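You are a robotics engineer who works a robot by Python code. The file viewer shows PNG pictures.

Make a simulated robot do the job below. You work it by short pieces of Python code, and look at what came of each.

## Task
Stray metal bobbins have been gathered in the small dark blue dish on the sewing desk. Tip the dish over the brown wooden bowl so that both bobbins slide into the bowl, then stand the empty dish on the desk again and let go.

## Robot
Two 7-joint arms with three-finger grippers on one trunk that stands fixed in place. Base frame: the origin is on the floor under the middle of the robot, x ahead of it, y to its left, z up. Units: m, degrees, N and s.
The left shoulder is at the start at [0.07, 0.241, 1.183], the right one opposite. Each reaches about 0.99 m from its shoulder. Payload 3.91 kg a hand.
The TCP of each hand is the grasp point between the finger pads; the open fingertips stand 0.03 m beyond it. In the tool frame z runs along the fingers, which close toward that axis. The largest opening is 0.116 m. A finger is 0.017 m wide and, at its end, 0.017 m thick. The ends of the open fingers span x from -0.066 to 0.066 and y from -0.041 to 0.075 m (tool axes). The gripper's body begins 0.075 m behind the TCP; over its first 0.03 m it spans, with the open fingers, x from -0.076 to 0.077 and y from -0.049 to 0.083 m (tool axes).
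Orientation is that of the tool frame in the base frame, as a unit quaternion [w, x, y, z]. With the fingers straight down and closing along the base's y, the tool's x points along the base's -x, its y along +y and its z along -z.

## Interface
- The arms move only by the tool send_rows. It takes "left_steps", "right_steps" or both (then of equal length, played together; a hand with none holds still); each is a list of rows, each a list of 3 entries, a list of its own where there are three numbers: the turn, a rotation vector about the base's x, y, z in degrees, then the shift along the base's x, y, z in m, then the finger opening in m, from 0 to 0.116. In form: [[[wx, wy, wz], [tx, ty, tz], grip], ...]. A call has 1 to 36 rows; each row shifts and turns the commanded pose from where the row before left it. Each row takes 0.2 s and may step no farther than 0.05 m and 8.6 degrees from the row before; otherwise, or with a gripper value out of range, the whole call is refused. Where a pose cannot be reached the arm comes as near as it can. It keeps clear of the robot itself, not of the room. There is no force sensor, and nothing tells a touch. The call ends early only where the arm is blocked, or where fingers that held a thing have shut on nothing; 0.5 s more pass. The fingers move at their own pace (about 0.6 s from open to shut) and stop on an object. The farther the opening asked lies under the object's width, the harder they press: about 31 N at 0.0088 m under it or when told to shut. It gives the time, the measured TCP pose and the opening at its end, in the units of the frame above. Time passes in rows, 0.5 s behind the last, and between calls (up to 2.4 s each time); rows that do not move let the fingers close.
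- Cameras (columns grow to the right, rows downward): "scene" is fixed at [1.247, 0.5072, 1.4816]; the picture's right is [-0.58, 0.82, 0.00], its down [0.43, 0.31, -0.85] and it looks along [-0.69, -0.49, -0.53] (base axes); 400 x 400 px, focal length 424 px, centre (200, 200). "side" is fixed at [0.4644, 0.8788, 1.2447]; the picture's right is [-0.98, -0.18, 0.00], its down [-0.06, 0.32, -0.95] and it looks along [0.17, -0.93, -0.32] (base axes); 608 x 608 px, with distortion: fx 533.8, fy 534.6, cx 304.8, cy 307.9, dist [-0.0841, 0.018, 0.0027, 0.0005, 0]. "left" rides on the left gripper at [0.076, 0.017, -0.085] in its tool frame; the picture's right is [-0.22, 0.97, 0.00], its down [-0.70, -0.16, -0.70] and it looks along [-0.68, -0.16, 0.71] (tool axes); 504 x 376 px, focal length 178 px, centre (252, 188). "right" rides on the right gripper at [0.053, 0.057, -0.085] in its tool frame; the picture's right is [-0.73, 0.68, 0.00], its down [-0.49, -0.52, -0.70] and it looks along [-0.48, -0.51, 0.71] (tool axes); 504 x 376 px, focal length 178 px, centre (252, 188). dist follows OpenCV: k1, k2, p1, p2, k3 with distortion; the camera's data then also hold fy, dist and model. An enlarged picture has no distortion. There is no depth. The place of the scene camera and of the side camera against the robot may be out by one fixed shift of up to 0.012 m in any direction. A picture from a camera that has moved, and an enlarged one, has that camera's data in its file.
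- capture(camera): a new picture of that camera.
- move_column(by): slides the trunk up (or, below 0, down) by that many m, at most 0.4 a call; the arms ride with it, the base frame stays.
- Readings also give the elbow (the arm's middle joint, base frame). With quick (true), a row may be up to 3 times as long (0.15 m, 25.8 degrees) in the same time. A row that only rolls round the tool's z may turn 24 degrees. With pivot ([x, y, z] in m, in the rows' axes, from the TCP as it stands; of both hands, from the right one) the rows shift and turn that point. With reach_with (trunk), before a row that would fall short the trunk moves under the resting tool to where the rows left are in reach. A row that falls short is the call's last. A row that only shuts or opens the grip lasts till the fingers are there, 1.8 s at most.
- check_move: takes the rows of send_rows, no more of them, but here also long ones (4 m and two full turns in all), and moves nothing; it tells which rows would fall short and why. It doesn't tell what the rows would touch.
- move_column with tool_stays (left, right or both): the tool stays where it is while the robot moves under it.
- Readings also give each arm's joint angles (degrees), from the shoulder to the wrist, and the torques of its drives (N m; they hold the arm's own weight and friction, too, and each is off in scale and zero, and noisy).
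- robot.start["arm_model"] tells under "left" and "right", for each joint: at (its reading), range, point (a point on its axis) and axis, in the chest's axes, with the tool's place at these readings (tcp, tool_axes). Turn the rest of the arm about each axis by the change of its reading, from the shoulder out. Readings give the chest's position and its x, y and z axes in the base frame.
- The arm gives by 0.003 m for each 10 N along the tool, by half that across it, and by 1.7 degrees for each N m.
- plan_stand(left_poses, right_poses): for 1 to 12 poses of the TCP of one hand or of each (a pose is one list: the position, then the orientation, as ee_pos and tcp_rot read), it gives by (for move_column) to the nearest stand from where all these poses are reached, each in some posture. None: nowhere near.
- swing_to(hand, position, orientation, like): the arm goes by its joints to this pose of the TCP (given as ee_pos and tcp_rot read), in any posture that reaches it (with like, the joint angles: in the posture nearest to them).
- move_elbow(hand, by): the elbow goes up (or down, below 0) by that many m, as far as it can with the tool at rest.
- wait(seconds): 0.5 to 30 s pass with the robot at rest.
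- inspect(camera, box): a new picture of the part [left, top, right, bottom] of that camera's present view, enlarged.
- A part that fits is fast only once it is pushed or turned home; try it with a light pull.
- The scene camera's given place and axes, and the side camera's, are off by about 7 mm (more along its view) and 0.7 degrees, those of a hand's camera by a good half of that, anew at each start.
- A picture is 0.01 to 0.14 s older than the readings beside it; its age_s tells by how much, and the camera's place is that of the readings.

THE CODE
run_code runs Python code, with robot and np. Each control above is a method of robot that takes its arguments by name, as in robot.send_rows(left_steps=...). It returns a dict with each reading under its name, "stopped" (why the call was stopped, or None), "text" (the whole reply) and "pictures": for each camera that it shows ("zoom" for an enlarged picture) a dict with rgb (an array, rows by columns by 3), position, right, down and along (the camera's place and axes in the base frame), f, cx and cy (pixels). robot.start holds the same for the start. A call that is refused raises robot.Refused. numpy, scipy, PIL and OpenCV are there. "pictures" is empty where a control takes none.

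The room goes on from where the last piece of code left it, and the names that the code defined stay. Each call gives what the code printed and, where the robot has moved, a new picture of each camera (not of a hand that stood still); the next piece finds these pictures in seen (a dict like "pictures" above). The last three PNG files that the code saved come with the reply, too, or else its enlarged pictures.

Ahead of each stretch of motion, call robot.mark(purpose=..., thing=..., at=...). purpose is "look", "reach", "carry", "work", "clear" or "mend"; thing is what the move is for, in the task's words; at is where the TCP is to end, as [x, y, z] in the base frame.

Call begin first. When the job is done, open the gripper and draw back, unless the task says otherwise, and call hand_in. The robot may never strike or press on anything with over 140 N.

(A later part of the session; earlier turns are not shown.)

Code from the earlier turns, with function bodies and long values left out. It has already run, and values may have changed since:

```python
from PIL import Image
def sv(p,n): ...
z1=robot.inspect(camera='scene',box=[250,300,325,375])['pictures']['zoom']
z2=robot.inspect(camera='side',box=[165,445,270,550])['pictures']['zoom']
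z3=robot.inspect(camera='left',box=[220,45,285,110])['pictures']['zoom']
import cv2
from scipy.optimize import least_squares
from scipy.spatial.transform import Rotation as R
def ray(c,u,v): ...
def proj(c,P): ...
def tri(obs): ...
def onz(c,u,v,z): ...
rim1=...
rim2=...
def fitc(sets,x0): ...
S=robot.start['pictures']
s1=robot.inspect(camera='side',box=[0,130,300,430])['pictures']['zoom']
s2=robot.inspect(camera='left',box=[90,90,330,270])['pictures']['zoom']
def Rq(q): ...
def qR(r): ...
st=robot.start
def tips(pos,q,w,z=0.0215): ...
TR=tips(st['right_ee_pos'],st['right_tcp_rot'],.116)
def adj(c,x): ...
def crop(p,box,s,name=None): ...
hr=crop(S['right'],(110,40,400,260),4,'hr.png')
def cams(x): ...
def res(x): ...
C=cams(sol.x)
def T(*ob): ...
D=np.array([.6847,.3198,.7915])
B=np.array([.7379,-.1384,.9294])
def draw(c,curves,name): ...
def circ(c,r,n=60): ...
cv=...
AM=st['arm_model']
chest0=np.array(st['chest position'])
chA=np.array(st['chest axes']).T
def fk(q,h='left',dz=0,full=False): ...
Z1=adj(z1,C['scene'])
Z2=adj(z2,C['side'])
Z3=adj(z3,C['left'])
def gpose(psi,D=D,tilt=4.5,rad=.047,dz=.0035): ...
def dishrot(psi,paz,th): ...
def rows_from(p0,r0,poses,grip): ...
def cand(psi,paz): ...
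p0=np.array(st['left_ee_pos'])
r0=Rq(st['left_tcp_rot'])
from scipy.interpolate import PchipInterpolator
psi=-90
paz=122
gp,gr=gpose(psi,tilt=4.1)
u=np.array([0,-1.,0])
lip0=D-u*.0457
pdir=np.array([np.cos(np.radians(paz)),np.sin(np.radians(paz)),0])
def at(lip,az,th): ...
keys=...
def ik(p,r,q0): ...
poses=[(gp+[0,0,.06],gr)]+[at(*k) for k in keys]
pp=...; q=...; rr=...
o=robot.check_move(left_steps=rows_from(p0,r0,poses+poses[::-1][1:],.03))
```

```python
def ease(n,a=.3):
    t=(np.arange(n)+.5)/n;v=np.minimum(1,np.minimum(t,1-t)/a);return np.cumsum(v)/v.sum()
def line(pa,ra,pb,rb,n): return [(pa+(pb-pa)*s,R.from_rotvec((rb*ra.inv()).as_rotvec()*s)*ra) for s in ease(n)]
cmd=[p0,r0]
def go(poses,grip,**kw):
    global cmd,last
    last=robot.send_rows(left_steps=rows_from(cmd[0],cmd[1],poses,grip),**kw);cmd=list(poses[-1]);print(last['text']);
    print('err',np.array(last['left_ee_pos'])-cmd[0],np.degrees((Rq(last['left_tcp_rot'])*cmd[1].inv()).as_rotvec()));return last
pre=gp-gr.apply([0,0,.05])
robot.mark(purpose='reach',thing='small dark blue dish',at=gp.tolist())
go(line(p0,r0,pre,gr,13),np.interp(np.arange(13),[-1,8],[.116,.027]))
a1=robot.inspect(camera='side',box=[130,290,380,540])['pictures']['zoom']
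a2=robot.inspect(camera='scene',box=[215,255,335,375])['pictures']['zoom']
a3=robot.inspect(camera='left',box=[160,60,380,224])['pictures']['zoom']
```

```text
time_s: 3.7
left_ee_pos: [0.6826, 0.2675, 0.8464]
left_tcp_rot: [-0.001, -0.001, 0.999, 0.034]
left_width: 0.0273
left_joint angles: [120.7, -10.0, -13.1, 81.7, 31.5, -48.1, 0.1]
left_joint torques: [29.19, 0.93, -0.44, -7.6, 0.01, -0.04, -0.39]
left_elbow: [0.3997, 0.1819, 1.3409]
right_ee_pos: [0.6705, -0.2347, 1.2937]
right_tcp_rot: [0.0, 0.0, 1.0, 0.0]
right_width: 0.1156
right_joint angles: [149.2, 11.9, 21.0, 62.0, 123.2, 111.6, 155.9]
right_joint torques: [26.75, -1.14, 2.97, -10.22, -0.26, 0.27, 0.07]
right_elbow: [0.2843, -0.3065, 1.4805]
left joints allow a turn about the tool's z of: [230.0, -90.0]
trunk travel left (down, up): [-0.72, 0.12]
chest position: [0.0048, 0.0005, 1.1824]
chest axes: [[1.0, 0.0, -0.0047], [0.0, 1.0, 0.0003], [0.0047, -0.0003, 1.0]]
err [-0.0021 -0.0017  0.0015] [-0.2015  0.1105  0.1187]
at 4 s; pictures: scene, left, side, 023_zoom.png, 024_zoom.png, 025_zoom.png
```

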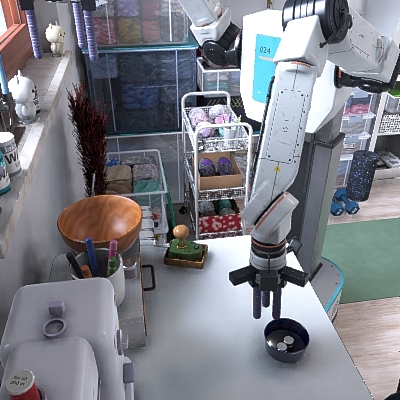

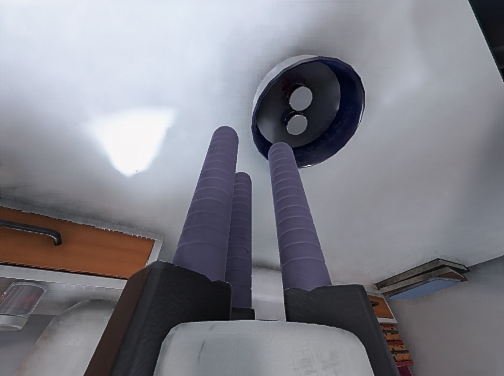

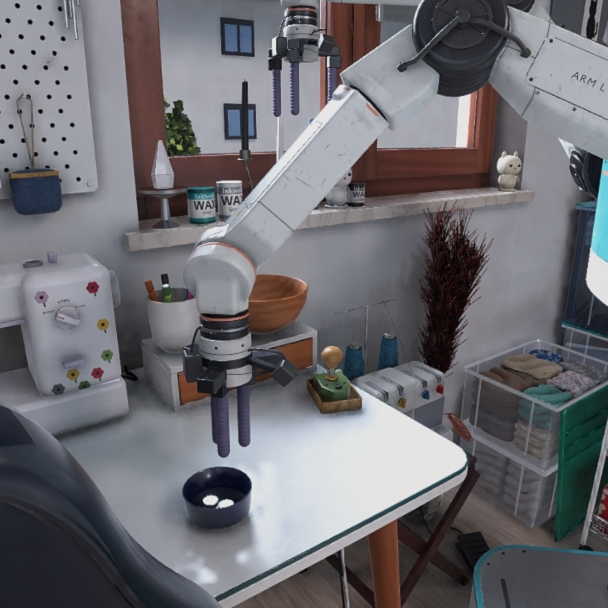

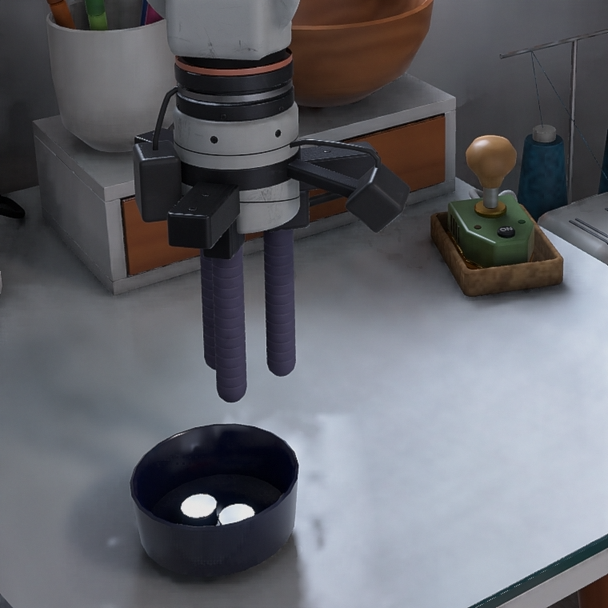

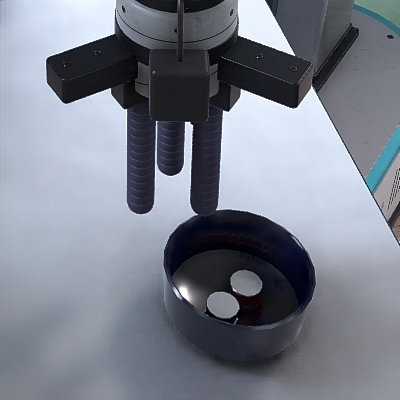

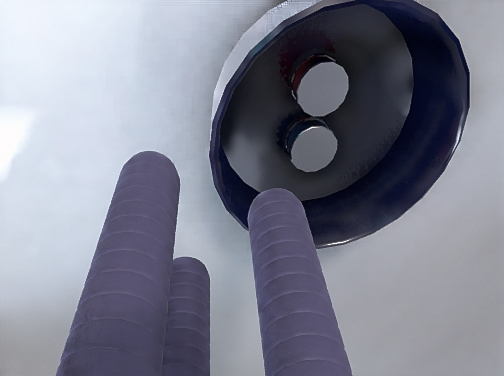

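```python
def adjL(c,o):
    r=Rq(o['left_tcp_rot'])*r0.inv();x=C['left'];return adj(c,np.r_[r.apply(x[:3]),r.apply(x[3:])])
A1=adj(a1,C['side']);A2=adj(a2,C['scene']);A3=adjL(a3,last)
tp=tips(last['left_ee_pos'],last['left_tcp_rot'],last['left_width']);print(tp)
print(tri([(A1,232,387),(A2,205,202),(A3,277,216)]),tri([(A1,218,358),(A2,140,201),(A3,187,279)]),tri([(A1,282,362),(A2,171,163),(A3,149,181)]),sep='\n')
rim4=[(209,155),(221,97),(257,46),(310,7),(437,8),(460,38),(470,80),(466,130),(445,175),(405,215),(350,240),(240,222),(217,192)]
print(fitc([(A3,rim4),(Z1,rim1),(Z2,rim2)],[.68,.32,.79,.045]))
pp=np.array([onz(A3,*uv,D[2]) for uv in rim4]);s=least_squares(lambda x:np.hypot(*(pp[:,:2]-x[:2]).T)-x[2],[.68,.32,.045]);print(s.x)
print('bob',tri([(A3,323,88),(A2,246,283),(A1,237,515)]),tri([(A3,314,149),(A2,223,304),(A1,198,505)]))
def totool(P,o=None):
    o=o or last;return Rq(o['left_tcp_rot']).inv().apply(np.array(P)-o['left_ee_pos'])
for nm,ob in {'rail end low +xb':[(A1,170,245),(A2,297,108)],'rail end top +xb':[(A1,168,213),(A2,301,84)],'rail end top -xb':[(A1,209,217),(A2,312,62)],'box low':[(A1,142,221),(A2,207,121)],'box top':[(A1,138,158),(A2,208,77)]}.items():
    P,e=tri(ob);print(nm,totool(P),e)
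```

```text
[[0.6825 0.2911 0.8265]
 [0.7018 0.258  0.8242]
 [0.6634 0.2579 0.8242]]
(array([0.682 , 0.2924, 0.8285]), [0.0004, 0.0007, 0.0009])
(array([0.7016, 0.2594, 0.8248]), [0.0001, 0.0012, 0.0012])
(array([0.6629, 0.2592, 0.8256]), [0.0005, 0.0005, 0.0007])
(array([0.6846, 0.3205, 0.7919, 0.0456]), np.float64(0.0005955670861344295))
[0.6841 0.3216 0.0455]
bob (array([0.6724, 0.3225, 0.7673]), [0.001, 0.0008, 0.0003]) (array([0.696 , 0.3182, 0.7676]), [0.0009, 0.0007, 0.0005])
rail end low +xb [-0.0101  0.079  -0.0898] [0.0003, 0.0003]
rail end top +xb [-0.01    0.08   -0.1073] [0.0004, 0.0004]
rail end top -xb [ 0.0105  0.0776 -0.1061] [0.0, 0.0]
box low [-0.0402  0.0408 -0.0849] [0.0001, 0.0001]
box top [-0.0417  0.0406 -0.1188] [0.0014, 0.0014]
at 4 s; pictures: none, as the robot has not moved
```

```python
gcmd=np.array([.6863,.2737,.7937])
ps=line(cmd[0],cmd[1],gcmd,gr,5)
go(ps+[ps[-1]]*4,[.027]*5+[.02,.013,0,0])
G=last
c1=robot.inspect(camera='side',box=[150,410,290,550])['pictures']['zoom']
c2=robot.inspect(camera='scene',box=[235,280,330,375])['pictures']['zoom']
c3=robot.inspect(camera='left',box=[190,60,440,247])['pictures']['zoom']
```

```text
time_s: 6.6
left_ee_pos: [0.6841, 0.2727, 0.795]
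left_tcp_rot: [-0.002, 0.001, 0.999, 0.036]
left_width: 0.0089
left_joint angles: [113.9, -9.9, -14.3, 78.1, 32.5, -45.1, -1.6]
left_joint torques: [29.12, 0.57, -0.92, -6.81, 0.05, 0.0, -0.29]
left_elbow: [0.4184, 0.187, 1.3014]
right_ee_pos: [0.6705, -0.2347, 1.2937]
right_tcp_rot: [0.0, 0.0, 1.0, 0.0]
right_width: 0.1156
right_joint angles: [149.2, 11.9, 21.0, 62.2, 123.3, 111.4, 156.1]
right_joint torques: [26.47, -1.42, 4.46, -11.53, -0.04, 0.35, 0.23]
right_elbow: [0.283, -0.3076, 1.4807]
left joints allow a turn about the tool's z of: [230.0, -140.0]
trunk travel left (down, up): [-0.72, 0.12]
chest position: [0.0056, -0.0005, 1.183]
chest axes: [[1.0, 0.0, -0.0048], [0.0, 1.0, 0.0003], [0.0048, -0.0003, 1.0]]
err [-0.0022 -0.001   0.0013] [ 0.0276  0.2332 -0.1064]
at 7 s; pictures: scene, left, side, 028_zoom.png, 029_zoom.png, 030_zoom.png
```

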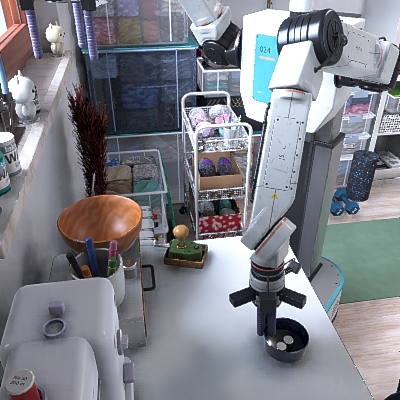

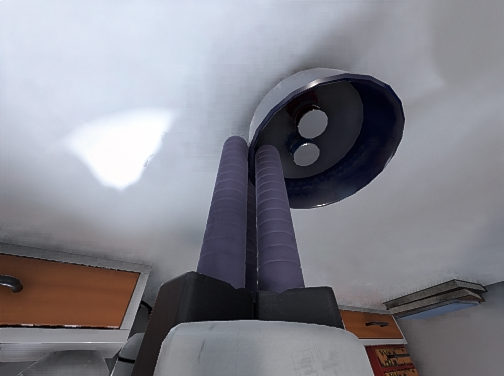

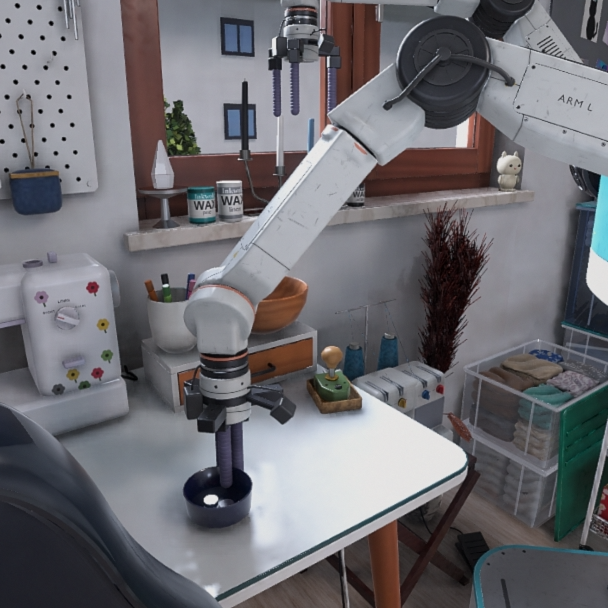

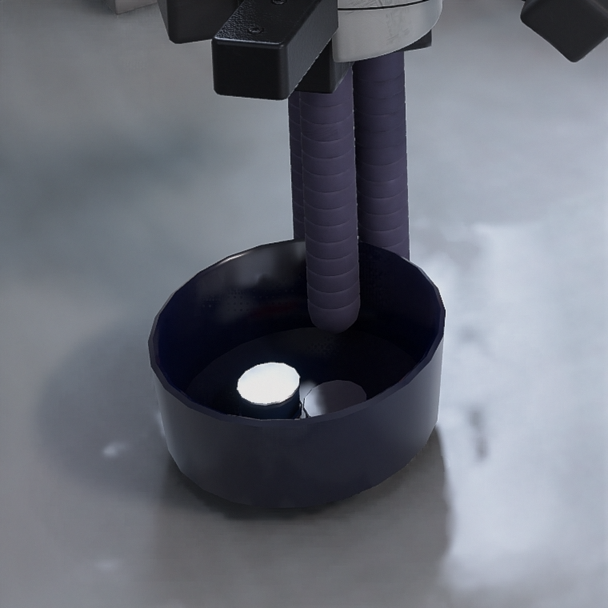

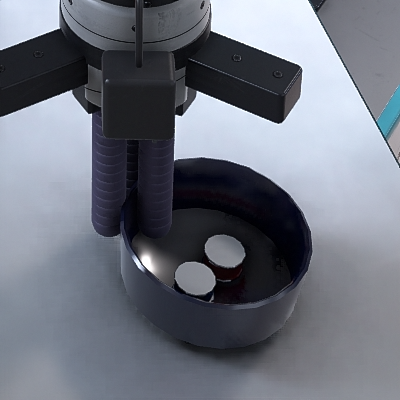

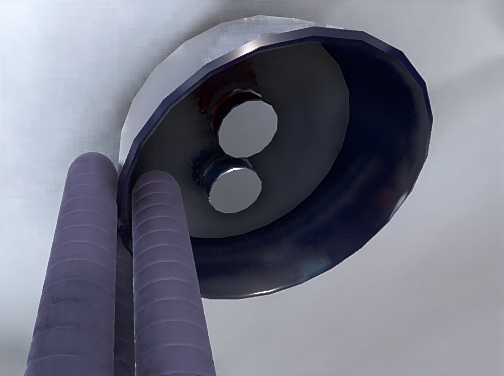

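```python
D=np.array([.6845,.3205,.7918]);gp=np.array(G['left_ee_pos']);lip0=D-u*.0457
paz=114;pdir=np.array([np.cos(np.radians(paz)),np.sin(np.radians(paz)),0])
def boxpts(az,r0_,r1_,hw,z0,z1):
    a=np.radians(az);e=np.array([np.cos(a),np.sin(a),0]);t=np.array([-np.sin(a),np.cos(a),0])
    return np.array([e*r+t*w+[0,0,z] for r in np.linspace(r0_,r1_,10) for w in np.linspace(-hw,hw,4) for z in np.linspace(z0,z1,6)])
hand=np.vstack([boxpts(a,.03,.083,.012,-.088,-.109) for a in(90,210,330)]+[boxpts(150,.035,.066,.016,-.083,-.122),boxpts(13,.035,.10,.018,-.07,-.115)]+[circ([0,0,z],.038,24) for z in np.linspace(-.075,-.17,12)]+[circ([0,0,z],.056,24) for z in np.linspace(-.17,-.27,12)])
dishW=np.vstack([circ(D,.0457,36),circ(D-[0,0,.016],.0446,36),circ(D-[0,0,.032],.0435,36),circ(D-[0,0,.042],.038,36)])
dishT=gr.inv().apply(dishW-gp)
bowl=np.vstack([circ(B-[0,0,.087*np.sin(a)],.097*np.cos(a)**.8,120) for a in np.linspace(0,1.45,16)])
from scipy.spatial import cKDTree
def seg(a,b,n=15): return np.linspace(a,b,n)
obs={'bowl':(bowl,0),'pens':(np.vstack([circ([.867,-.005,z],.055,30) for z in(.87,.9,.93,.95)]+[[[.8269,.0011,.977],[.849,-.046,.976],[.865,.037,.977]]]),.008),'knob':(seg([.5764,-.0338,.834],[.5764,-.0338,.78]),.02),'pins':(seg([.7777,-.018,.88],[.7777,-.018,.85]),.016),
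'sill':(np.vstack([seg([.633,-.4455,z],[.99,-.09,z],60) for z in(1,1.02,1.045)]),0),'rhand':(np.vstack([seg(t,t+[0,0,.2]) for t in TR]),.012)}
trees={k:(cKDTree(v[0]),v[1]) for k,v in obs.items()}
def clear(p,r):
    H=p+r.apply(hand);Dd=p+r.apply(dishT)
    return {k:(int(1000*(t.query(H)[0].min()-m)),int(1000*(t.query(Dd)[0].min()-m))) for k,(t,m) in trees.items()}
def bl(d,h): return B+pdir*d+[0,0,h]
K=[(0,lip0+[0,0,.05],90,0),(3,[.684,.335,.885],92,0),(7,[.684,.20,.965],103,3),(10,[.688,.075,.982],111,12),(13,bl(.115,.054),paz,27),(16,bl(.04,.046),paz,46),(20,bl(-.008,.032),paz,68),
(24,bl(-.018,.022),paz,88),(28,bl(-.018,.030),paz,102),(32,bl(-.012,.044),paz,113),(36,bl(-.002,.056),paz,123),(40,bl(.012,.066),paz,133)]
def spline(K):
    from scipy.interpolate import CubicHermiteSpline
    t=np.array([k[0] for k in K],float);Y=np.array([[*k[1],k[2],k[3]] for k in K]);d=PchipInterpolator(t,Y).derivative()(t);d[0]=d[-1]=0
    return CubicHermiteSpline(t,Y,d)
f=spline(K)
def P_(f,t): y=f(t);return at(y[:3],y[3],y[4])
for t in range(0,41,2): print(t,f(t),clear(*P_(f,t)))
off=gcmd-gp
allp=[P_(f,t) for t in range(0,41)]
rw=rows_from(gp,gr,allp,0);print(max(np.linalg.norm(r[0]) for r in rw),[round(float(np.linalg.norm(r[1])),3) for r in rw])
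print(robot.check_move(left_steps=rows_from(gp,gr,allp[:28]+allp[28::2],0))['text'])
```

```text
0 [ 0.6845  0.3662  0.8418 90.      0.    ] {'bowl': (255, 328), 'pens': (184, 265), 'knob': (249, 304), 'pins': (223, 289), 'sill': (389, 492), 'rhand': (387, 605)}
2 [ 0.6841  0.35    0.8664 91.018   0.    ] {'bowl': (242, 308), 'pens': (171, 250), 'knob': (243, 290), 'pins': (215, 273), 'sill': (374, 472), 'rhand': (363, 576)}
4 [ 0.684   0.3122  0.9052 93.7981  0.2371] {'bowl': (217, 266), 'pens': (145, 217), 'knob': (233, 259), 'pins': (200, 238), 'sill': (343, 432), 'rhand': (316, 522)}
6 [ 0.684   0.2393  0.9508 99.9548  1.8364] {'bowl': (181, 194), 'pens': (120, 156), 'knob': (228, 208), 'pins': (187, 173), 'sill': (289, 369), 'rhand': (242, 437)}
8 [  0.6848   0.1595   0.973  105.9534   5.049 ] {'bowl': (151, 116), 'pens': (103, 99), 'knob': (217, 163), 'pins': (178, 112), 'sill': (236, 307), 'rhand': (178, 364)}
10 [  0.688   0.075   0.982 111.     12.   ] {'bowl': (148, 43), 'pens': (114, 59), 'knob': (220, 136), 'pins': (186, 72), 'sill': (192, 242), 'rhand': (126, 303)}
12 [  0.6897  -0.0014   0.9832 113.5455  21.4608] {'bowl': (150, 26), 'pens': (124, 59), 'knob': (226, 135), 'pins': (193, 69), 'sill': (166, 183), 'rhand': (87, 260)}
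14 [  0.6984  -0.0602   0.982  114.      33.0969] {'bowl': (146, 39), 'pens': (135, 77), 'knob': (236, 157), 'pins': (193, 92), 'sill': (159, 137), 'rhand': (73, 235)}
16 [  0.7216  -0.1019   0.9754 114.      46.    ] {'bowl': (125, 71), 'pens': (126, 87), 'knob': (227, 189), 'pins': (173, 113), 'sill': (154, 95), 'rhand': (85, 228)}
18 [  0.7339  -0.1294   0.9684 114.      57.3345] {'bowl': (106, 59), 'pens': (117, 95), 'knob': (214, 203), 'pins': (156, 126), 'sill': (152, 73), 'rhand': (104, 227)}
20 [  0.7412  -0.1457   0.9614 114.      68.    ] {'bowl': (86, 49), 'pens': (106, 100), 'knob': (199, 212), 'pins': (137, 133), 'sill': (156, 65), 'rhand': (120, 227)}
22 [  0.744   -0.1522   0.9549 114.      78.5602] {'bowl': (64, 46), 'pens': (93, 100), 'knob': (177, 213), 'pins': (118, 134), 'sill': (168, 67), 'rhand': (144, 227)}
24 [  0.7452  -0.1548   0.9514 114.      88.    ] {'bowl': (44, 46), 'pens': (81, 98), 'knob': (158, 212), 'pins': (102, 133), 'sill': (182, 72), 'rhand': (165, 228)}
26 [  0.7452  -0.1548   0.9541 114.      95.5188] {'bowl': (31, 52), 'pens': (75, 97), 'knob': (148, 213), 'pins': (93, 134), 'sill': (192, 77), 'rhand': (182, 224)}
28 [  0.7452  -0.1548   0.9594 114.     102.    ] {'bowl': (23, 60), 'pens': (73, 97), 'knob': (142, 215), 'pins': (88, 136), 'sill': (199, 82), 'rhand': (195, 219)}
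30 [  0.7444  -0.153    0.9661 114.     107.7305] {'bowl': (19, 70), 'pens': (71, 97), 'knob': (131, 217), 'pins': (84, 138), 'sill': (205, 87), 'rhand': (207, 210)}
32 [  0.7428  -0.1494   0.9734 114.     113.    ] {'bowl': (16, 81), 'pens': (71, 97), 'knob': (122, 217), 'pins': (82, 139), 'sill': (211, 93), 'rhand': (219, 202)}
34 [  0.741   -0.1453   0.9797 114.     118.0595] {'bowl': (13, 89), 'pens': (71, 97), 'knob': (113, 217), 'pins': (80, 139), 'sill': (216, 100), 'rhand': (232, 197)}
36 [  0.7387  -0.1402   0.9854 114.     123.    ] {'bowl': (11, 92), 'pens': (71, 96), 'knob': (104, 216), 'pins': (77, 139), 'sill': (222, 108), 'rhand': (245, 192)}
38 [  0.7353  -0.1325   0.9918 114.     129.25  ] {'bowl': (9, 94), 'pens': (71, 96), 'knob': (93, 214), 'pins': (75, 138), 'sill': (229, 120), 'rhand': (263, 189)}
40 [  0.733   -0.1274   0.9954 114.     133.    ] {'bowl': (8, 95), 'pens': (71, 96), 'knob': (87, 212), 'pins': (73, 138), 'sill': (233, 128), 'rhand': (272, 189)}
6.593621806431542 [0.05, 0.009, 0.021, 0.024, 0.031, 0.042, 0.045, 0.042, 0.041, 0.043, 0.04, 0.037, 0.035, 0.029, 0.024, 0.021, 0.014, 0.009, 0.007, 0.003, 0.001, 0.004, 0.005, 0.006, 0.007, 0.006, 0.006, 0.006, 0.005, 0.006, 0.006, 0.006, 0.006, 0.006, 0.006, 0.006, 0.006, 0.008, 0.009, 0.007, 0.003]
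every row is in reach
at 7 s; pictures: scene, side
```

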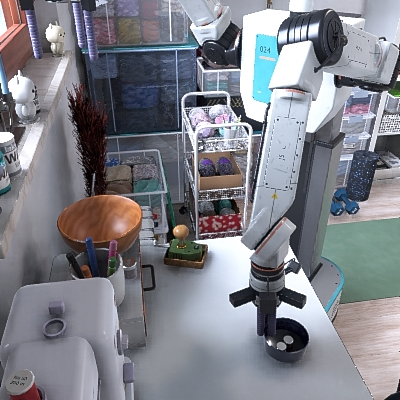

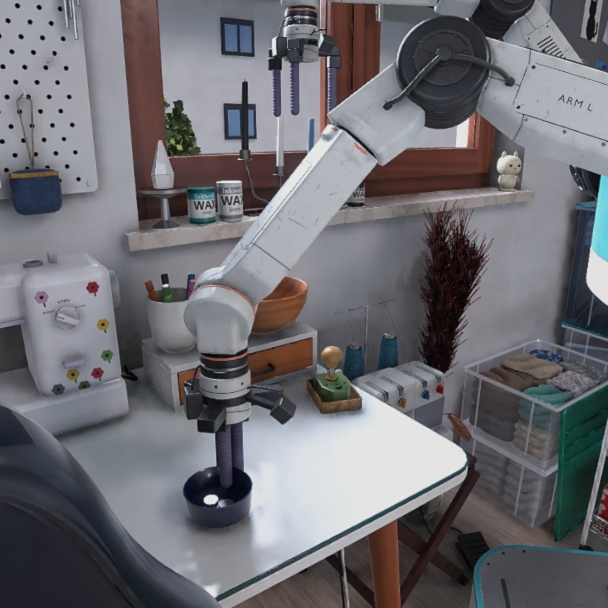

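```python
robot.mark(purpose='carry',thing='small dark blue dish',at=P_(f,20)[0].tolist())
pa,ra=P_(f,0)
go(line(cmd[0],cmd[1],pa+off,ra,4),0)
d3=robot.inspect(camera='left',box=[190,60,440,247])['pictures']['zoom']
Image.fromarray(np.hstack([c3['rgb'],d3['rgb']]).astype('uint8')).save('cmp.png')
```

```text
time_s: 7.9
left_ee_pos: [0.6837, 0.2744, 0.8445]
left_tcp_rot: [-0.003, -0.001, 0.999, 0.035]
left_width: 0.0089
left_joint angles: [119.9, -10.0, -13.9, 80.9, 32.3, -48.7, -0.4]
left_joint torques: [29.7, 1.22, -1.07, -8.43, 0.0, -0.05, -0.36]
left_elbow: [0.4018, 0.1835, 1.3394]
right_ee_pos: [0.6707, -0.2348, 1.2935]
right_tcp_rot: [0.0, 0.0, 1.0, 0.0]
right_width: 0.1156
right_joint angles: [149.2, 11.9, 21.0, 62.1, 123.3, 111.4, 156.1]
right_joint torques: [26.7, -0.73, 3.99, -11.71, -0.11, 0.14, 0.33]
right_elbow: [0.283, -0.3076, 1.4807]
left joints allow a turn about the tool's z of: [230.0, -100.0]
trunk travel left (down, up): [-0.72, 0.12]
chest position: [0.0056, -0.0005, 1.183]
chest axes: [[1.0, 0.0, -0.0048], [0.0, 1.0, 0.0004], [0.0048, -0.0004, 1.0]]
err [-0.0026  0.0007  0.0008] [-0.0869  0.3396  0.1269]
at 8 s; pictures: scene, left, side, cmp.png
```

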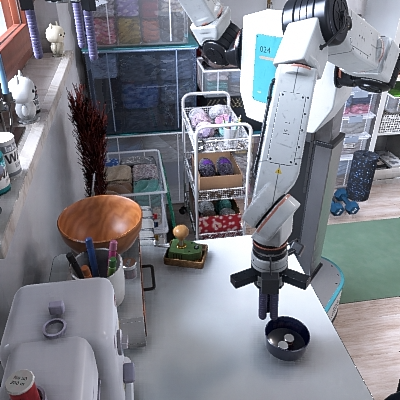

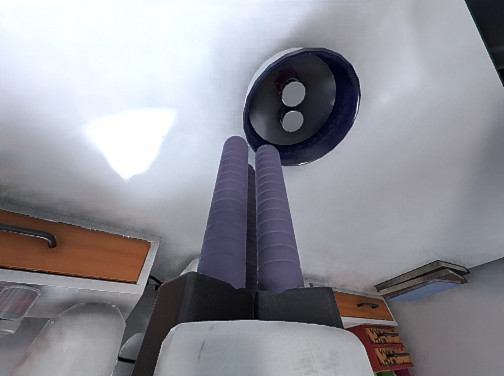

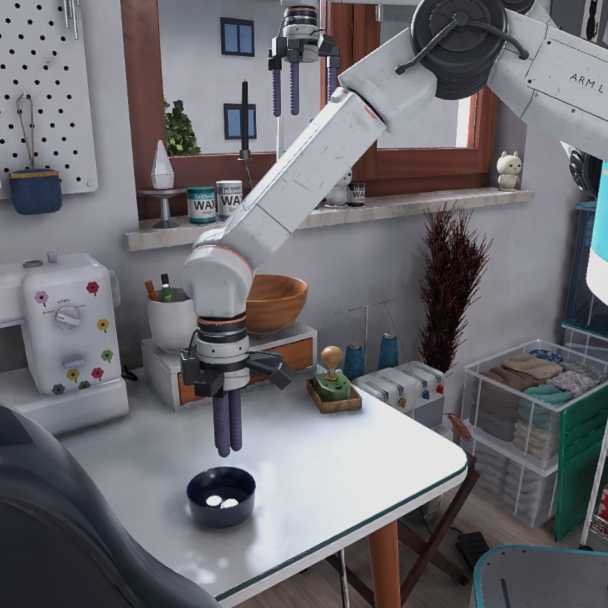

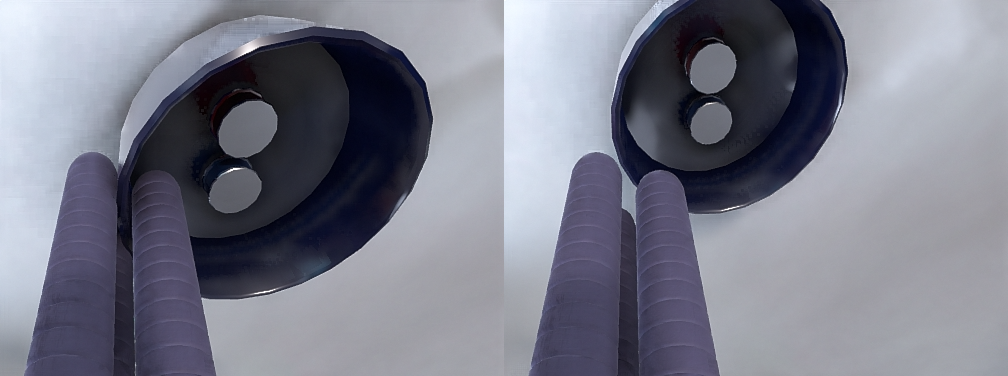

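```python
e1=robot.inspect(camera='scene',box=[250,300,325,375])['pictures']['zoom']
e2=robot.inspect(camera='side',box=[165,445,270,550])['pictures']['zoom']
e3=robot.inspect(camera='left',box=[205,35,395,177])['pictures']['zoom']
print('thread stand',T(('side',S['side'],366,307),('right',hr,275,127)))
print('plant top',T(('side',S['side'],447,207),('scene',S['scene'],78,86)))
print('cone',T(('side',S['side'],354,346),('right',hr,347,55)),T(('side',S['side'],389,335),('right',hr,190,68)))
```

```text
thread stand (array([ 0.5437, -0.3937,  0.8117]), [0.0074, 0.0074])
plant top (array([ 0.3331, -0.6625,  1.0341]), [0.0034, 0.0034])
cone (array([ 0.5594, -0.3469,  0.7255]), [0.0004, 0.0004]) (array([ 0.4765, -0.4332,  0.7263]), [0.0006, 0.0006])
at 10 s; pictures: 037_zoom.png, 038_zoom.png, 039_zoom.png
```

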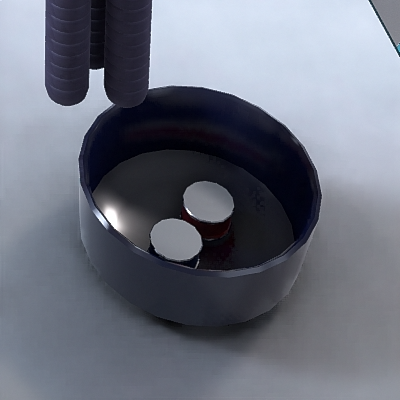

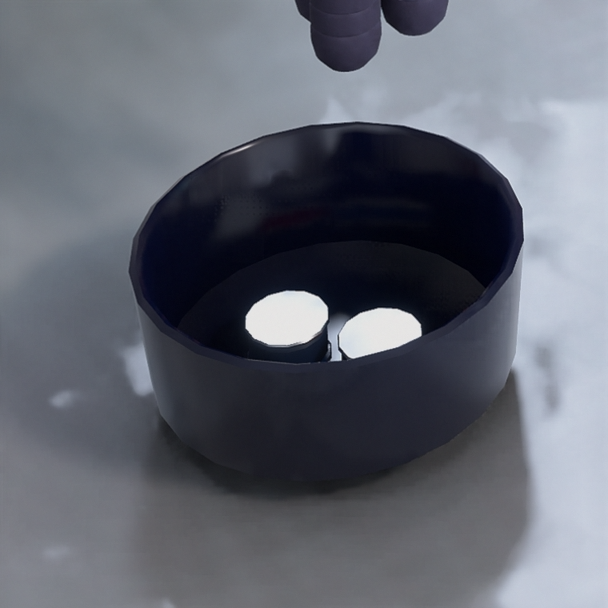

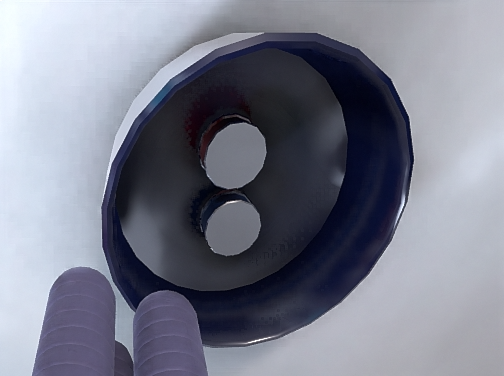

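```python
E1=adj(e1,C['scene']);E2=adj(e2,C['side']);E3=adjL(e3,last)
print(fitc([(E1,[(78,160),(86,130),(183,85),(230,94),(275,116),(305,147),(321,185),(320,218),(303,250),(268,271),(220,279),(175,273),(130,254),(97,225),(80,190)]),
(E2,[(128,272),(135,237),(162,196),(215,157),(280,132),(355,122),(425,130),(480,153),(510,182),(523,215),(521,255),(496,292),(450,328),(385,357),(310,372),(238,367),(178,344),(140,308)]),
(E3,[(101,205),(112,160),(138,110),(180,68),(240,38),(300,33),(358,47),(395,85),(413,150),(408,205),(385,255),(340,305),(285,337),(230,348),(115,283),(103,245)])],[.68,.32,.79,.045]))
```

```text
(array([0.6797, 0.3194, 0.7918, 0.0459]), np.float64(0.0005946796943995996))
at 10 s; pictures: none, as the robot has not moved
```

```python
D=np.array([.6795,.3193,.7916])
down=R.from_matrix(np.diag([-1.,1,-1]))
hand=np.vstack([boxpts(a,.03,.082,.0115,-.088,-.108) for a in(90,210,330)]+[boxpts(a,.042,.066,.0115,-.066,-.088) for a in(90,210,330)]+[boxpts(a,.046,.063,.008,.03,-.066) for a in(90,210,330)]+[boxpts(150,.035,.06,.016,-.083,-.121),boxpts(13,.035,.10,.018,-.07,-.115)]+[circ([0,0,z],.034,24) for z in np.linspace(-.07,-.17,16)]+[circ([0,0,z],.056,24) for z in np.linspace(-.17,-.27,12)])
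zr=.006
dishT=np.vstack([circ([0,0,zr],.0457,36),circ([0,0,zr+.016],.0446,36),circ([0,0,zr+.032],.0435,36),circ([0,0,zr+.042],.038,36)])
def at2(lip,az,th,gap=270):
    # gap: tool azimuth that faces the pour direction az
    p=np.array([np.cos(np.radians(az)),np.sin(np.radians(az)),0])
    r=R.from_rotvec(np.cross([0,0,1],p)*np.radians(th))*R.from_euler('z',az-(180-gap),degrees=True)*down
    return np.array(lip)-r.apply([.0457*np.cos(np.radians(gap)),.0457*np.sin(np.radians(gap)),zr]),r
def blz(az,d,h): return B+d*np.array([np.cos(np.radians(az)),np.sin(np.radians(az)),0])+[0,0,h]
for gap,az in((270,185),(270,120),(150,114)):
  print(gap,az)
  for th in(90,100,110,120,130):
    out=[]
    for d in(-.02,0,.02):
        for h in np.arange(0,.2,.002):
            c=clear(*at2(blz(az,d,h),az,th,gap))
            if c['bowl'][0]>=13 and clear(*at2(blz(az,d,h+.01),az,th,gap))['bowl'][0]>=13: break
        out.append((d,round(float(h),3),c['pens'][0],c['knob'][0]))
    print(th,out)
for az in(175,185,200):
    poses=[at2(D+blz(az,.0457,0)-B+[0,0,.05],az,0),at2(D+blz(az,.0457,0)-B,az,0),at2(D+blz(az,.0457,0)-B+[0,0,.06],az,0),at2([.62,.18,.96],az,2),at2([.615,.03,.99],az,12),at2([.64,-.08,1.0],az,27),at2(blz(az,.04,.06),az,46),at2(blz(az,0,.04),az,68),at2(blz(az,-.015,.03),az,90),at2(blz(az,-.01,.045),az,110),at2(blz(az,0,.075),az,130)]
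    q=last['left_joint angles'];pp,rr=cmd
    for p,r in poses:
        for s in np.linspace(0,1,8)[1:]:
            q=ik(pp+(p-pp)*s,R.from_rotvec((r*rr.inv()).as_rotvec()*s)*rr,q)
        pp,rr=p,r;J=fk(q,full=True)[2]
        print(p,np.round(q),'elbow',J[3],'wrist',J[5],clear(p,r)['rhand'])
    print(az,robot.check_move(left_steps=rows_from(*cmd,poses+poses[::-1][1:],.1))['text'])
```

```text
270 185
90 [(-0.02, 0.02, 55, 115), (0, 0.012, 70, 101), (0.02, 0.008, 87, 92)]
100 [(-0.02, 0.036, 63, 111), (0, 0.026, 76, 97), (0.02, 0.022, 93, 88)]
110 [(-0.02, 0.054, 75, 97), (0, 0.044, 84, 96), (0.02, 0.034, 98, 83)]
120 [(-0.02, 0.076, 91, 84), (0, 0.064, 98, 84), (0.02, 0.05, 107, 82)]
130 [(-0.02, 0.128, 128, 83), (0, 0.088, 118, 72), (0.02, 0.068, 119, 70)]
270 120
90 [(-0.02, 0.02, 42, 107), (0, 0.012, 39, 99), (0.02, 0.008, 42, 87)]
100 [(-0.02, 0.036, 42, 90), (0, 0.026, 40, 85), (0.02, 0.022, 46, 83)]
110 [(-0.02, 0.054, 43, 73), (0, 0.044, 42, 71), (0.02, 0.034, 46, 69)]
120 [(-0.02, 0.074, 44, 54), (0, 0.064, 44, 55), (0.02, 0.05, 47, 54)]
130 [(-0.02, 0.128, 58, 53), (0, 0.088, 46, 40), (0.02, 0.068, 48, 38)]
150 114
90 [(-0.02, 0.028, 38, 121), (0, 0.028, 40, 113), (0.02, 0.02, 44, 100)]
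100 [(-0.02, 0.048, 40, 111), (0, 0.046, 41, 112), (0.02, 0.04, 45, 101)]
110 [(-0.02, 0.07, 41, 98), (0, 0.066, 43, 101), (0.02, 0.058, 45, 100)]
120 [(-0.02, 0.08, 36, 73), (0, 0.088, 44, 86), (0.02, 0.076, 44, 86)]
130 [(-0.02, 0.128, 51, 69), (0, 0.104, 41, 65), (0.02, 0.1, 45, 72)]
[0.6795 0.3193 0.8476] [121.  13.   5.  80.  -3. -49. -79.] elbow [0.3951 0.3252 1.3412] wrist [0.6795 0.3193 1.0726] (446, 604)
[0.6795 0.3193 0.7976] [115.  13.   5.  77.  -4. -45. -80.] elbow [0.4102 0.3236 1.3063] wrist [0.6795 0.3193 1.0226] (465, 640)
[0.6795 0.3193 0.8576] [122.  13.   5.  80.  -3. -50. -79.] elbow [0.3918 0.3254 1.3476] wrist [0.6794 0.3193 1.0826] (442, 597)
[0.6653 0.176  0.9676] [136.   2.  10.  88.   3. -55. -66.] elbow [0.3509 0.2459 1.4254] wrist [0.6575 0.1767 1.1925] (279, 418)
[0.6583 0.0262 1.0054] [142. -13.  18.  90.   5. -46. -57.] elbow [0.3138 0.152  1.448 ] wrist [0.6117 0.0303 1.2255] (142, 296)
[ 0.6779 -0.0833  1.0261] [146. -27.  19.  86.   4. -33. -49.] elbow [0.2757 0.0638 1.4356] wrist [ 0.5761 -0.0744  1.2266] (73, 232)
[ 0.7254 -0.1373  1.0264] [146. -44.  10.  82.   1. -14. -43.] elbow [ 0.2446 -0.0181  1.3825] wrist [ 0.5641 -0.1232  1.1827] (77, 223)
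[ 0.7494 -0.1394  1.014 ] [136. -70. -17.  86.  10.   9. -35.] elbow [ 0.1857 -0.1026  1.2597] wrist [ 0.5415 -0.1212  1.0983] (131, 229)
[ 0.7469 -0.1392  1.0051] [ 94. -79. -60.  84.  57.  32. -79.] elbow [ 0.1695 -0.1159  1.1732] wrist [ 0.5227 -0.1196  1.0051] (174, 225)
[ 0.7267 -0.1374  1.0153] [ 83. -75. -62.  80.  58.  64. -98.] elbow [ 0.1895 -0.1085  1.1535] wrist [ 0.516  -0.119   0.9383] (186, 205)
[ 0.7041 -0.1354  1.0356] [  73.  -69.  -69.   71.   51.   93. -113.] elbow [ 0.2196 -0.0929  1.1244] wrist [ 0.5323 -0.1204  0.8909] (159, 172)
175 every row is in reach
[0.6795 0.3193 0.8476] [121.  11.   1.  80.   3. -48. -73.] elbow [0.3976 0.3093 1.3436] wrist [0.6795 0.3193 1.0726] (446, 604)
[0.6795 0.3193 0.7976] [115.  11.   2.  77.   2. -45. -75.] elbow [0.4126 0.3087 1.3085] wrist [0.6795 0.3193 1.0226] (465, 640)
[0.6795 0.3193 0.8576] [122.  11.   1.  80.   3. -49. -73.] elbow [0.3942 0.3094 1.3502] wrist [0.6794 0.3193 1.0826] (443, 597)
[0.6653 0.184  0.9676] [136.  -1.   7.  88.   8. -54. -61.] elbow [0.3486 0.2306 1.4279] wrist [0.6575 0.1833 1.1925] (285, 424)
[0.6583 0.0338 1.0054] [143. -16.  14.  90.  11. -46. -50.] elbow [0.3052 0.1294 1.4472] wrist [0.6117 0.0297 1.2255] (140, 301)
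[ 0.6779 -0.0767  1.0261] [147. -33.  15.  85.  10. -37. -41.] elbow [0.2613 0.0352 1.4249] wrist [ 0.5761 -0.0856  1.2266] (65, 235)
[ 0.7254 -0.1395  1.0264] [145. -51.   4.  78.   8. -24. -31.] elbow [ 0.2288 -0.0471  1.3538] wrist [ 0.5641 -0.1536  1.1827] (71, 224)
[ 0.7494 -0.1374  1.014 ] [126. -75. -33.  80.   7.  -8. -13.] elbow [ 0.1742 -0.1121  1.2255] wrist [ 0.5415 -0.1556  1.0982] (130, 230)
[ 0.7469 -0.1376  1.0051] [  42.  -78. -122.   79.  -57.  -20.   74.] elbow [ 0.1509 -0.115   1.119 ] wrist [ 0.5227 -0.1572  1.0051] (173, 225)
[ 0.7267 -0.1394  1.0153] [  34.  -74. -126.   74.  -57.  -49.   92.] elbow [ 0.1577 -0.1059  1.0863] wrist [ 0.5161 -0.1578  0.9383] (186, 206)
[ 0.7041 -0.1414  1.0356] [  33.  -66. -129.   65.  -47.  -75.   99.] elbow [ 0.1807 -0.0855  1.0468] wrist [ 0.5324 -0.1564  0.8909] (158, 171)
185 every row is in reach
[0.6795 0.3193 0.8476] [121.   8.  -2.  80.   9. -48. -63.] elbow [0.4    0.2921 1.3449] wrist [0.6795 0.3193 1.0726] (446, 604)
[0.6795 0.3193 0.7976] [115.   8.  -2.  77.   9. -44. -64.] elbow [0.415  0.2926 1.3096] wrist [0.6795 0.3193 1.0226] (465, 640)
[0.6795 0.3193 0.8576] [122.   8.  -2.  80.   9. -49. -62.] elbow [0.3967 0.292  1.3515] wrist [0.6794 0.3193 1.0826] (443, 597)
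[0.6627 0.1955 0.9676] [137.  -4.   3.  89.  14. -54. -51.] elbow [0.3455 0.2151 1.4302] wrist [0.6553 0.1929 1.1925] (294, 432)
[0.6558 0.0449 1.0054] [144. -21.  10.  90.  17. -49. -39.] elbow [0.2957 0.1036 1.4433] wrist [0.6119 0.0289 1.2255] (137, 309)
[ 0.6757 -0.067   1.0261] [148. -39.  10.  82.  17. -45. -26.] elbow [0.2487 0.0047 1.4058] wrist [ 0.5797 -0.102   1.2266] (53, 242)
[ 0.7261 -0.1427  1.0264] [138. -57.  -6.  67.  13. -43. -11.] elbow [ 0.2311 -0.0651  1.3161] wrist [ 0.574  -0.1981  1.1827] (40, 225)
[ 0.7488 -0.1344  1.014 ] [121. -72. -33.  69.  -3. -34.  13.] elbow [ 0.198  -0.1038  1.2281] wrist [ 0.5527 -0.2058  1.0983] (123, 230)
[ 0.7464 -0.1353  1.0051] [ 92. -74. -58.  66. -37. -47.  55.] elbow [ 0.1967 -0.107   1.1711] wrist [ 0.5349 -0.2123  1.0051] (172, 226)
[ 0.7273 -0.1423  1.0153] [ 79. -71. -65.  59. -49. -73.  77.] elbow [ 0.2145 -0.0975  1.14  ] wrist [ 0.5286 -0.2146  0.9383] (187, 205)
[ 0.706  -0.15    1.0356] [  69.  -64.  -70.   50.  -50. -100.   90.] elbow [ 0.2447 -0.0763  1.105 ] wrist [ 0.544  -0.209   0.8909] (158, 171)
200 every row is in reach
at 13 s; pictures: scene, side
```

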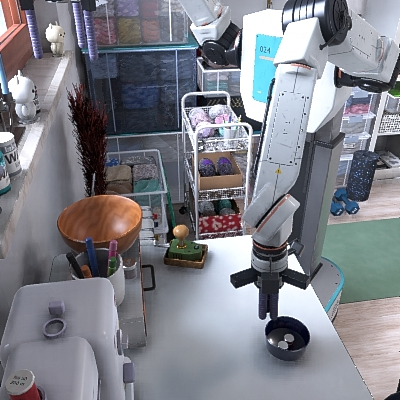

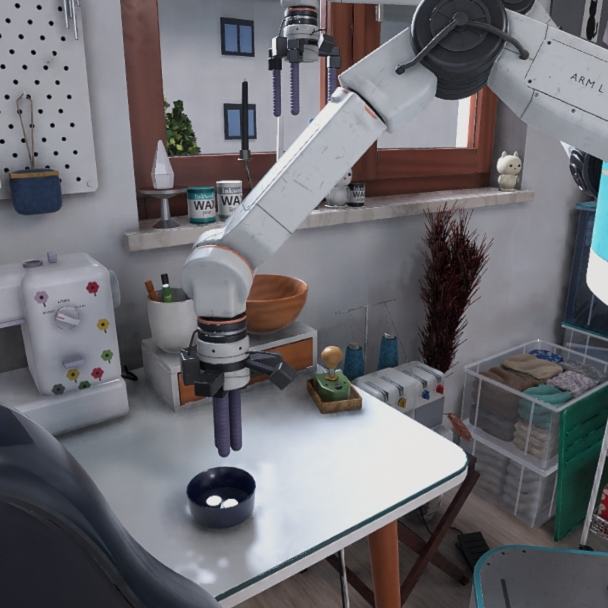

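```python
D=np.array([.6797,.3194,.7918])
LIM=np.array(AM['left']['range'],float)+[3,-3]
def ik(p,r,q0):
    q=np.array(q0,float)
    for it in range(40):
        P,M=fk(q);e=np.r_[p-P,(r*R.from_matrix(M).inv()).as_rotvec()*.3]
        if np.linalg.norm(e)<1e-4:break
        J=np.zeros((6,7))
        for i in range(7):
            q2=q.copy();q2[i]+=.01;P2,M2=fk(q2);J[:,i]=np.r_[P2-P,R.from_matrix(M2@M.T).as_rotvec()*.3]/.01
        for k in range(3):
            dq=J.T@np.linalg.solve(J@J.T+1e-9*np.eye(6),e)
            bad=((q<=LIM[:,0]+1e-6)&(dq<0))|((q>=LIM[:,1]-1e-6)&(dq>0))
            if not bad.any():break
            J[:,bad]=0
        q=np.clip(q+dq/max(1,np.abs(dq).max()/5),LIM[:,0],LIM[:,1])
    return q
def e_(az): return np.array([np.cos(np.radians(az)),np.sin(np.radians(az)),0])
def mkK(az,gaz):
    return [(0,D+.0457*e_(gaz)+[0,0,.04],gaz,0),(3,np.array([.675,.30,.875])+.0457*e_(gaz),gaz+(az-gaz)*.1,0),(7,np.array([.665,.18,.965])+.0457*e_(gaz+(az-gaz)*.55),gaz+(az-gaz)*.55,3),(10,np.array([.662,.06,.995])+.045*e_(az),gaz+(az-gaz)*.88,12),(13,np.array([.675,-.045,1.0])+.04*e_(az),az,28),(16,np.array([.712,-.11,.988])+.03*e_(az),az,47),(20,blz(az,0,.04),az,70),
    (24,blz(az,-.015,.026),az,88),(28,blz(az,-.015,.036),az,100),(32,blz(az,-.01,.050),az,110),(36,blz(az,0,.065),az,120),(40,blz(az,.012,.077),az,130)]
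for az,gaz in((120,170),(170,210),(182,220),(195,230)):
    f=spline(mkK(az,gaz));ps=[P2 for P2 in (at2(f(t)[:3],*f(t)[3:]) for t in range(41))]
    q=np.array(last['left_joint angles'])
    for p,r in line(*cmd,*ps[0],8): q=ik(p,r,q)
    print(az,gaz);mx=0
    for t,(p,r) in enumerate(ps):
        q2=ik(p,r,q);mx=max(mx,np.abs(q2-q).max());q=q2
        if t%4==0: print(t,np.round(q),round(mx),fk(q,full=True)[2][3],{k:min(v) for k,v in clear(p,r).items()});mx=0
    print(robot.check_move(left_steps=rows_from(*cmd,ps[:28]+ps[28::2],.1))['text'])
```

```text
120 170
0 [120.  12.   3.  79.  -2. -48. -86.] 0 [0.3992 0.3194 1.3355] {'bowl': 302, 'pens': 249, 'knob': 283, 'pins': 277, 'sill': 451, 'rhand': 449}
4 [128.  10.   6.  85.  -2. -52. -88.] 3 [0.3764 0.3056 1.3824] {'bowl': 269, 'pens': 214, 'knob': 252, 'pins': 252, 'sill': 410, 'rhand': 390}
8 [137.   6.  18.  89.  -5. -55. -97.] 3 [0.3453 0.2734 1.4298] {'bowl': 140, 'pens': 123, 'knob': 171, 'pins': 140, 'sill': 323, 'rhand': 260}
12 [ 135.    6.   32.   89.   -8.  -42. -108.] 5 [0.3513 0.262  1.4242] {'bowl': 57, 'pens': 95, 'knob': 129, 'pins': 102, 'sill': 212, 'rhand': 157}
16 [ 123.   10.   43.   87.  -14.  -16. -122.] 7 [0.391  0.2855 1.3639] {'bowl': 52, 'pens': 74, 'knob': 172, 'pins': 100, 'sill': 120, 'rhand': 124}
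20 [  98.   20.   66.   83.  -28.    0. -142.] 7 [0.426  0.3394 1.2196] {'bowl': 56, 'pens': 71, 'knob': 161, 'pins': 104, 'sill': 74, 'rhand': 153}
24 [  62.   22.  105.   81.  -44.   -5. -159.] 11 [0.3873 0.3529 1.0262] {'bowl': 24, 'pens': 47, 'knob': 118, 'pins': 63, 'sill': 77, 'rhand': 194}
28 [  41.   12.  134.   79.  -51.  -21. -169.] 8 [0.3258 0.2961 0.9197] {'bowl': 15, 'pens': 43, 'knob': 91, 'pins': 52, 'sill': 85, 'rhand': 195}
32 [  34.    7.  144.   82.  -54.  -27. -169.] 7 [0.297  0.2692 0.8907] {'bowl': 13, 'pens': 43, 'knob': 73, 'pins': 47, 'sill': 95, 'rhand': 181}
36 [  32.    9.  144.   87.  -52.  -23. -169.] 1 [0.2885 0.2819 0.8856] {'bowl': 13, 'pens': 45, 'knob': 56, 'pins': 45, 'sill': 109, 'rhand': 173}
40 [  31.   11.  144.   93.  -52.  -19. -169.] 2 [0.2792 0.292  0.8805] {'bowl': 13, 'pens': 47, 'knob': 39, 'pins': 42, 'sill': 127, 'rhand': 175}
every row is in reach
170 210
0 [120.   6.  -4.  79.  12. -47. -55.] 0 [0.4042 0.2839 1.3383] {'bowl': 281, 'pens': 236, 'knob': 280, 'pins': 257, 'sill': 446, 'rhand': 449}
4 [128.   3.  -1.  84.  12. -51. -56.] 3 [0.3798 0.2646 1.3859] {'bowl': 250, 'pens': 218, 'knob': 246, 'pins': 239, 'sill': 423, 'rhand': 391}
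8 [139.  -5.   9.  90.  10. -52. -61.] 4 [0.3332 0.2037 1.4418] {'bowl': 146, 'pens': 136, 'knob': 161, 'pins': 152, 'sill': 339, 'rhand': 243}
12 [147. -18.  18.  93.   5. -33. -63.] 6 [0.2869 0.1182 1.4577] {'bowl': 46, 'pens': 92, 'knob': 129, 'pins': 109, 'sill': 221, 'rhand': 127}
16 [141. -20.  28.  92. -85. -23.  20.] 31 [0.3082 0.1008 1.4302] {'bowl': 49, 'pens': 85, 'knob': 178, 'pins': 107, 'sill': 125, 'rhand': 106}
20 [ 128.  -20.   31.   88. -126.  -51.   67.] 18 [0.3564 0.0995 1.3712] {'bowl': 56, 'pens': 65, 'knob': 162, 'pins': 99, 'sill': 74, 'rhand': 134}
24 [ 117.  -20.   30.   87. -135.  -78.   84.] 7 [0.3868 0.0999 1.314 ] {'bowl': 24, 'pens': 57, 'knob': 113, 'pins': 95, 'sill': 73, 'rhand': 176}
28 [ 112.  -20.   29.   85. -137.  -96.   92.] 5 [0.398  0.1003 1.283 ] {'bowl': 14, 'pens': 64, 'knob': 84, 'pins': 102, 'sill': 81, 'rhand': 191}
32 [ 107.  -20.   29.   83. -137. -110.   99.] 4 [0.4049 0.1015 1.2589] {'bowl': 13, 'pens': 76, 'knob': 64, 'pins': 111, 'sill': 89, 'rhand': 181}
36 [ 103.  -19.   29.   80. -137. -124.  105.] 4 [0.4121 0.1074 1.2329] {'bowl': 13, 'pens': 93, 'knob': 46, 'pins': 114, 'sill': 100, 'rhand': 164}
40 [  97.  -17.   31.   76. -138. -138.  111.] 5 [0.419  0.1173 1.2008] {'bowl': 13, 'pens': 110, 'knob': 27, 'pins': 115, 'sill': 113, 'rhand': 158}
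every row is in reach
182 220
0 [120.   5.  -5.  79.  16. -47. -47.] 0 [0.4053 0.2754 1.3382] {'bowl': 282, 'pens': 231, 'knob': 284, 'pins': 256, 'sill': 439, 'rhand': 449}
4 [128.   2.  -3.  84.  15. -51. -48.] 3 [0.3806 0.2549 1.3855] {'bowl': 250, 'pens': 209, 'knob': 249, 'pins': 236, 'sill': 415, 'rhand': 391}
8 [140.  -8.   7.  90.  13. -52. -51.] 4 [0.3307 0.1868 1.4414] {'bowl': 139, 'pens': 143, 'knob': 161, 'pins': 152, 'sill': 340, 'rhand': 239}
12 [147. -20.  18.  92.  -1. -36. -43.] 11 [0.2848 0.1056 1.4534] {'bowl': 45, 'pens': 92, 'knob': 129, 'pins': 109, 'sill': 229, 'rhand': 111}
16 [138. -20.  33.  87. -74. -40.  25.] 20 [0.32   0.0987 1.417 ] {'bowl': 48, 'pens': 87, 'knob': 172, 'pins': 108, 'sill': 127, 'rhand': 95}
20 [ 123.  -20.   37.   83. -108.  -65.   60.] 12 [0.3689 0.097  1.3485] {'bowl': 56, 'pens': 68, 'knob': 161, 'pins': 97, 'sill': 77, 'rhand': 132}
24 [ 112.  -20.   36.   81. -121.  -89.   77.] 6 [0.3953 0.0972 1.2874] {'bowl': 24, 'pens': 59, 'knob': 121, 'pins': 90, 'sill': 75, 'rhand': 174}
28 [ 107.  -20.   36.   78. -125. -105.   85.] 5 [0.4041 0.0974 1.2547] {'bowl': 14, 'pens': 66, 'knob': 106, 'pins': 102, 'sill': 77, 'rhand': 188}
32 [ 102.  -20.   35.   76. -128. -117.   91.] 3 [0.4085 0.0976 1.23  ] {'bowl': 13, 'pens': 79, 'knob': 90, 'pins': 115, 'sill': 83, 'rhand': 181}
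36 [  98.  -20.   35.   74. -128. -131.   98.] 3 [0.4112 0.098  1.2058] {'bowl': 13, 'pens': 97, 'knob': 76, 'pins': 129, 'sill': 93, 'rhand': 163}
40 [  93.  -19.   35.   70. -130. -144.  104.] 4 [0.4133 0.1014 1.1766] {'bowl': 13, 'pens': 117, 'knob': 63, 'pins': 133, 'sill': 105, 'rhand': 156}
every row is in reach
195 230
0 [120.   3.  -7.  79.  19. -47. -39.] 0 [0.4063 0.267  1.3376] {'bowl': 282, 'pens': 228, 'knob': 291, 'pins': 256, 'sill': 435, 'rhand': 449}
4 [128.   0.  -5.  84.  19. -51. -40.] 3 [0.3813 0.2454 1.3848] {'bowl': 250, 'pens': 204, 'knob': 254, 'pins': 235, 'sill': 408, 'rhand': 391}
8 [140. -11.   4.  89.  17. -53. -41.] 4 [0.3285 0.1698 1.4393] {'bowl': 135, 'pens': 144, 'knob': 163, 'pins': 149, 'sill': 336, 'rhand': 234}
12 [145. -20.  20.  89.  -9. -43. -20.] 15 [0.2916 0.1046 1.4473] {'bowl': 43, 'pens': 92, 'knob': 129, 'pins': 108, 'sill': 232, 'rhand': 93}
16 [132. -20.  38.  80. -66. -58.  33.] 16 [0.339  0.0966 1.3935] {'bowl': 48, 'pens': 90, 'knob': 165, 'pins': 110, 'sill': 129, 'rhand': 84}
20 [116. -20.  44.  73. -96. -83.  58.] 9 [0.3863 0.0942 1.3088] {'bowl': 56, 'pens': 69, 'knob': 164, 'pins': 97, 'sill': 80, 'rhand': 131}
24 [ 104.  -20.   44.   71. -111. -104.   72.] 6 [0.4051 0.094  1.2422] {'bowl': 24, 'pens': 62, 'knob': 126, 'pins': 87, 'sill': 77, 'rhand': 173}
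28 [  98.  -20.   44.   68. -118. -117.   79.] 4 [0.4094 0.0939 1.2068] {'bowl': 15, 'pens': 71, 'knob': 115, 'pins': 100, 'sill': 76, 'rhand': 187}
32 [  94.  -20.   44.   66. -123. -128.   84.] 3 [0.4102 0.0939 1.1806] {'bowl': 13, 'pens': 85, 'knob': 112, 'pins': 117, 'sill': 80, 'rhand': 182}
36 [  89.  -20.   45.   63. -128. -138.   88.] 3 [0.409  0.0938 1.1553] {'bowl': 13, 'pens': 105, 'knob': 109, 'pins': 135, 'sill': 87, 'rhand': 163}
40 [  84.  -20.   45.   58. -134. -147.   92.] 3 [0.4055 0.0936 1.1275] {'bowl': 13, 'pens': 125, 'knob': 100, 'pins': 150, 'sill': 96, 'rhand': 155}
every row is in reach
at 16 s; pictures: scene, side
```

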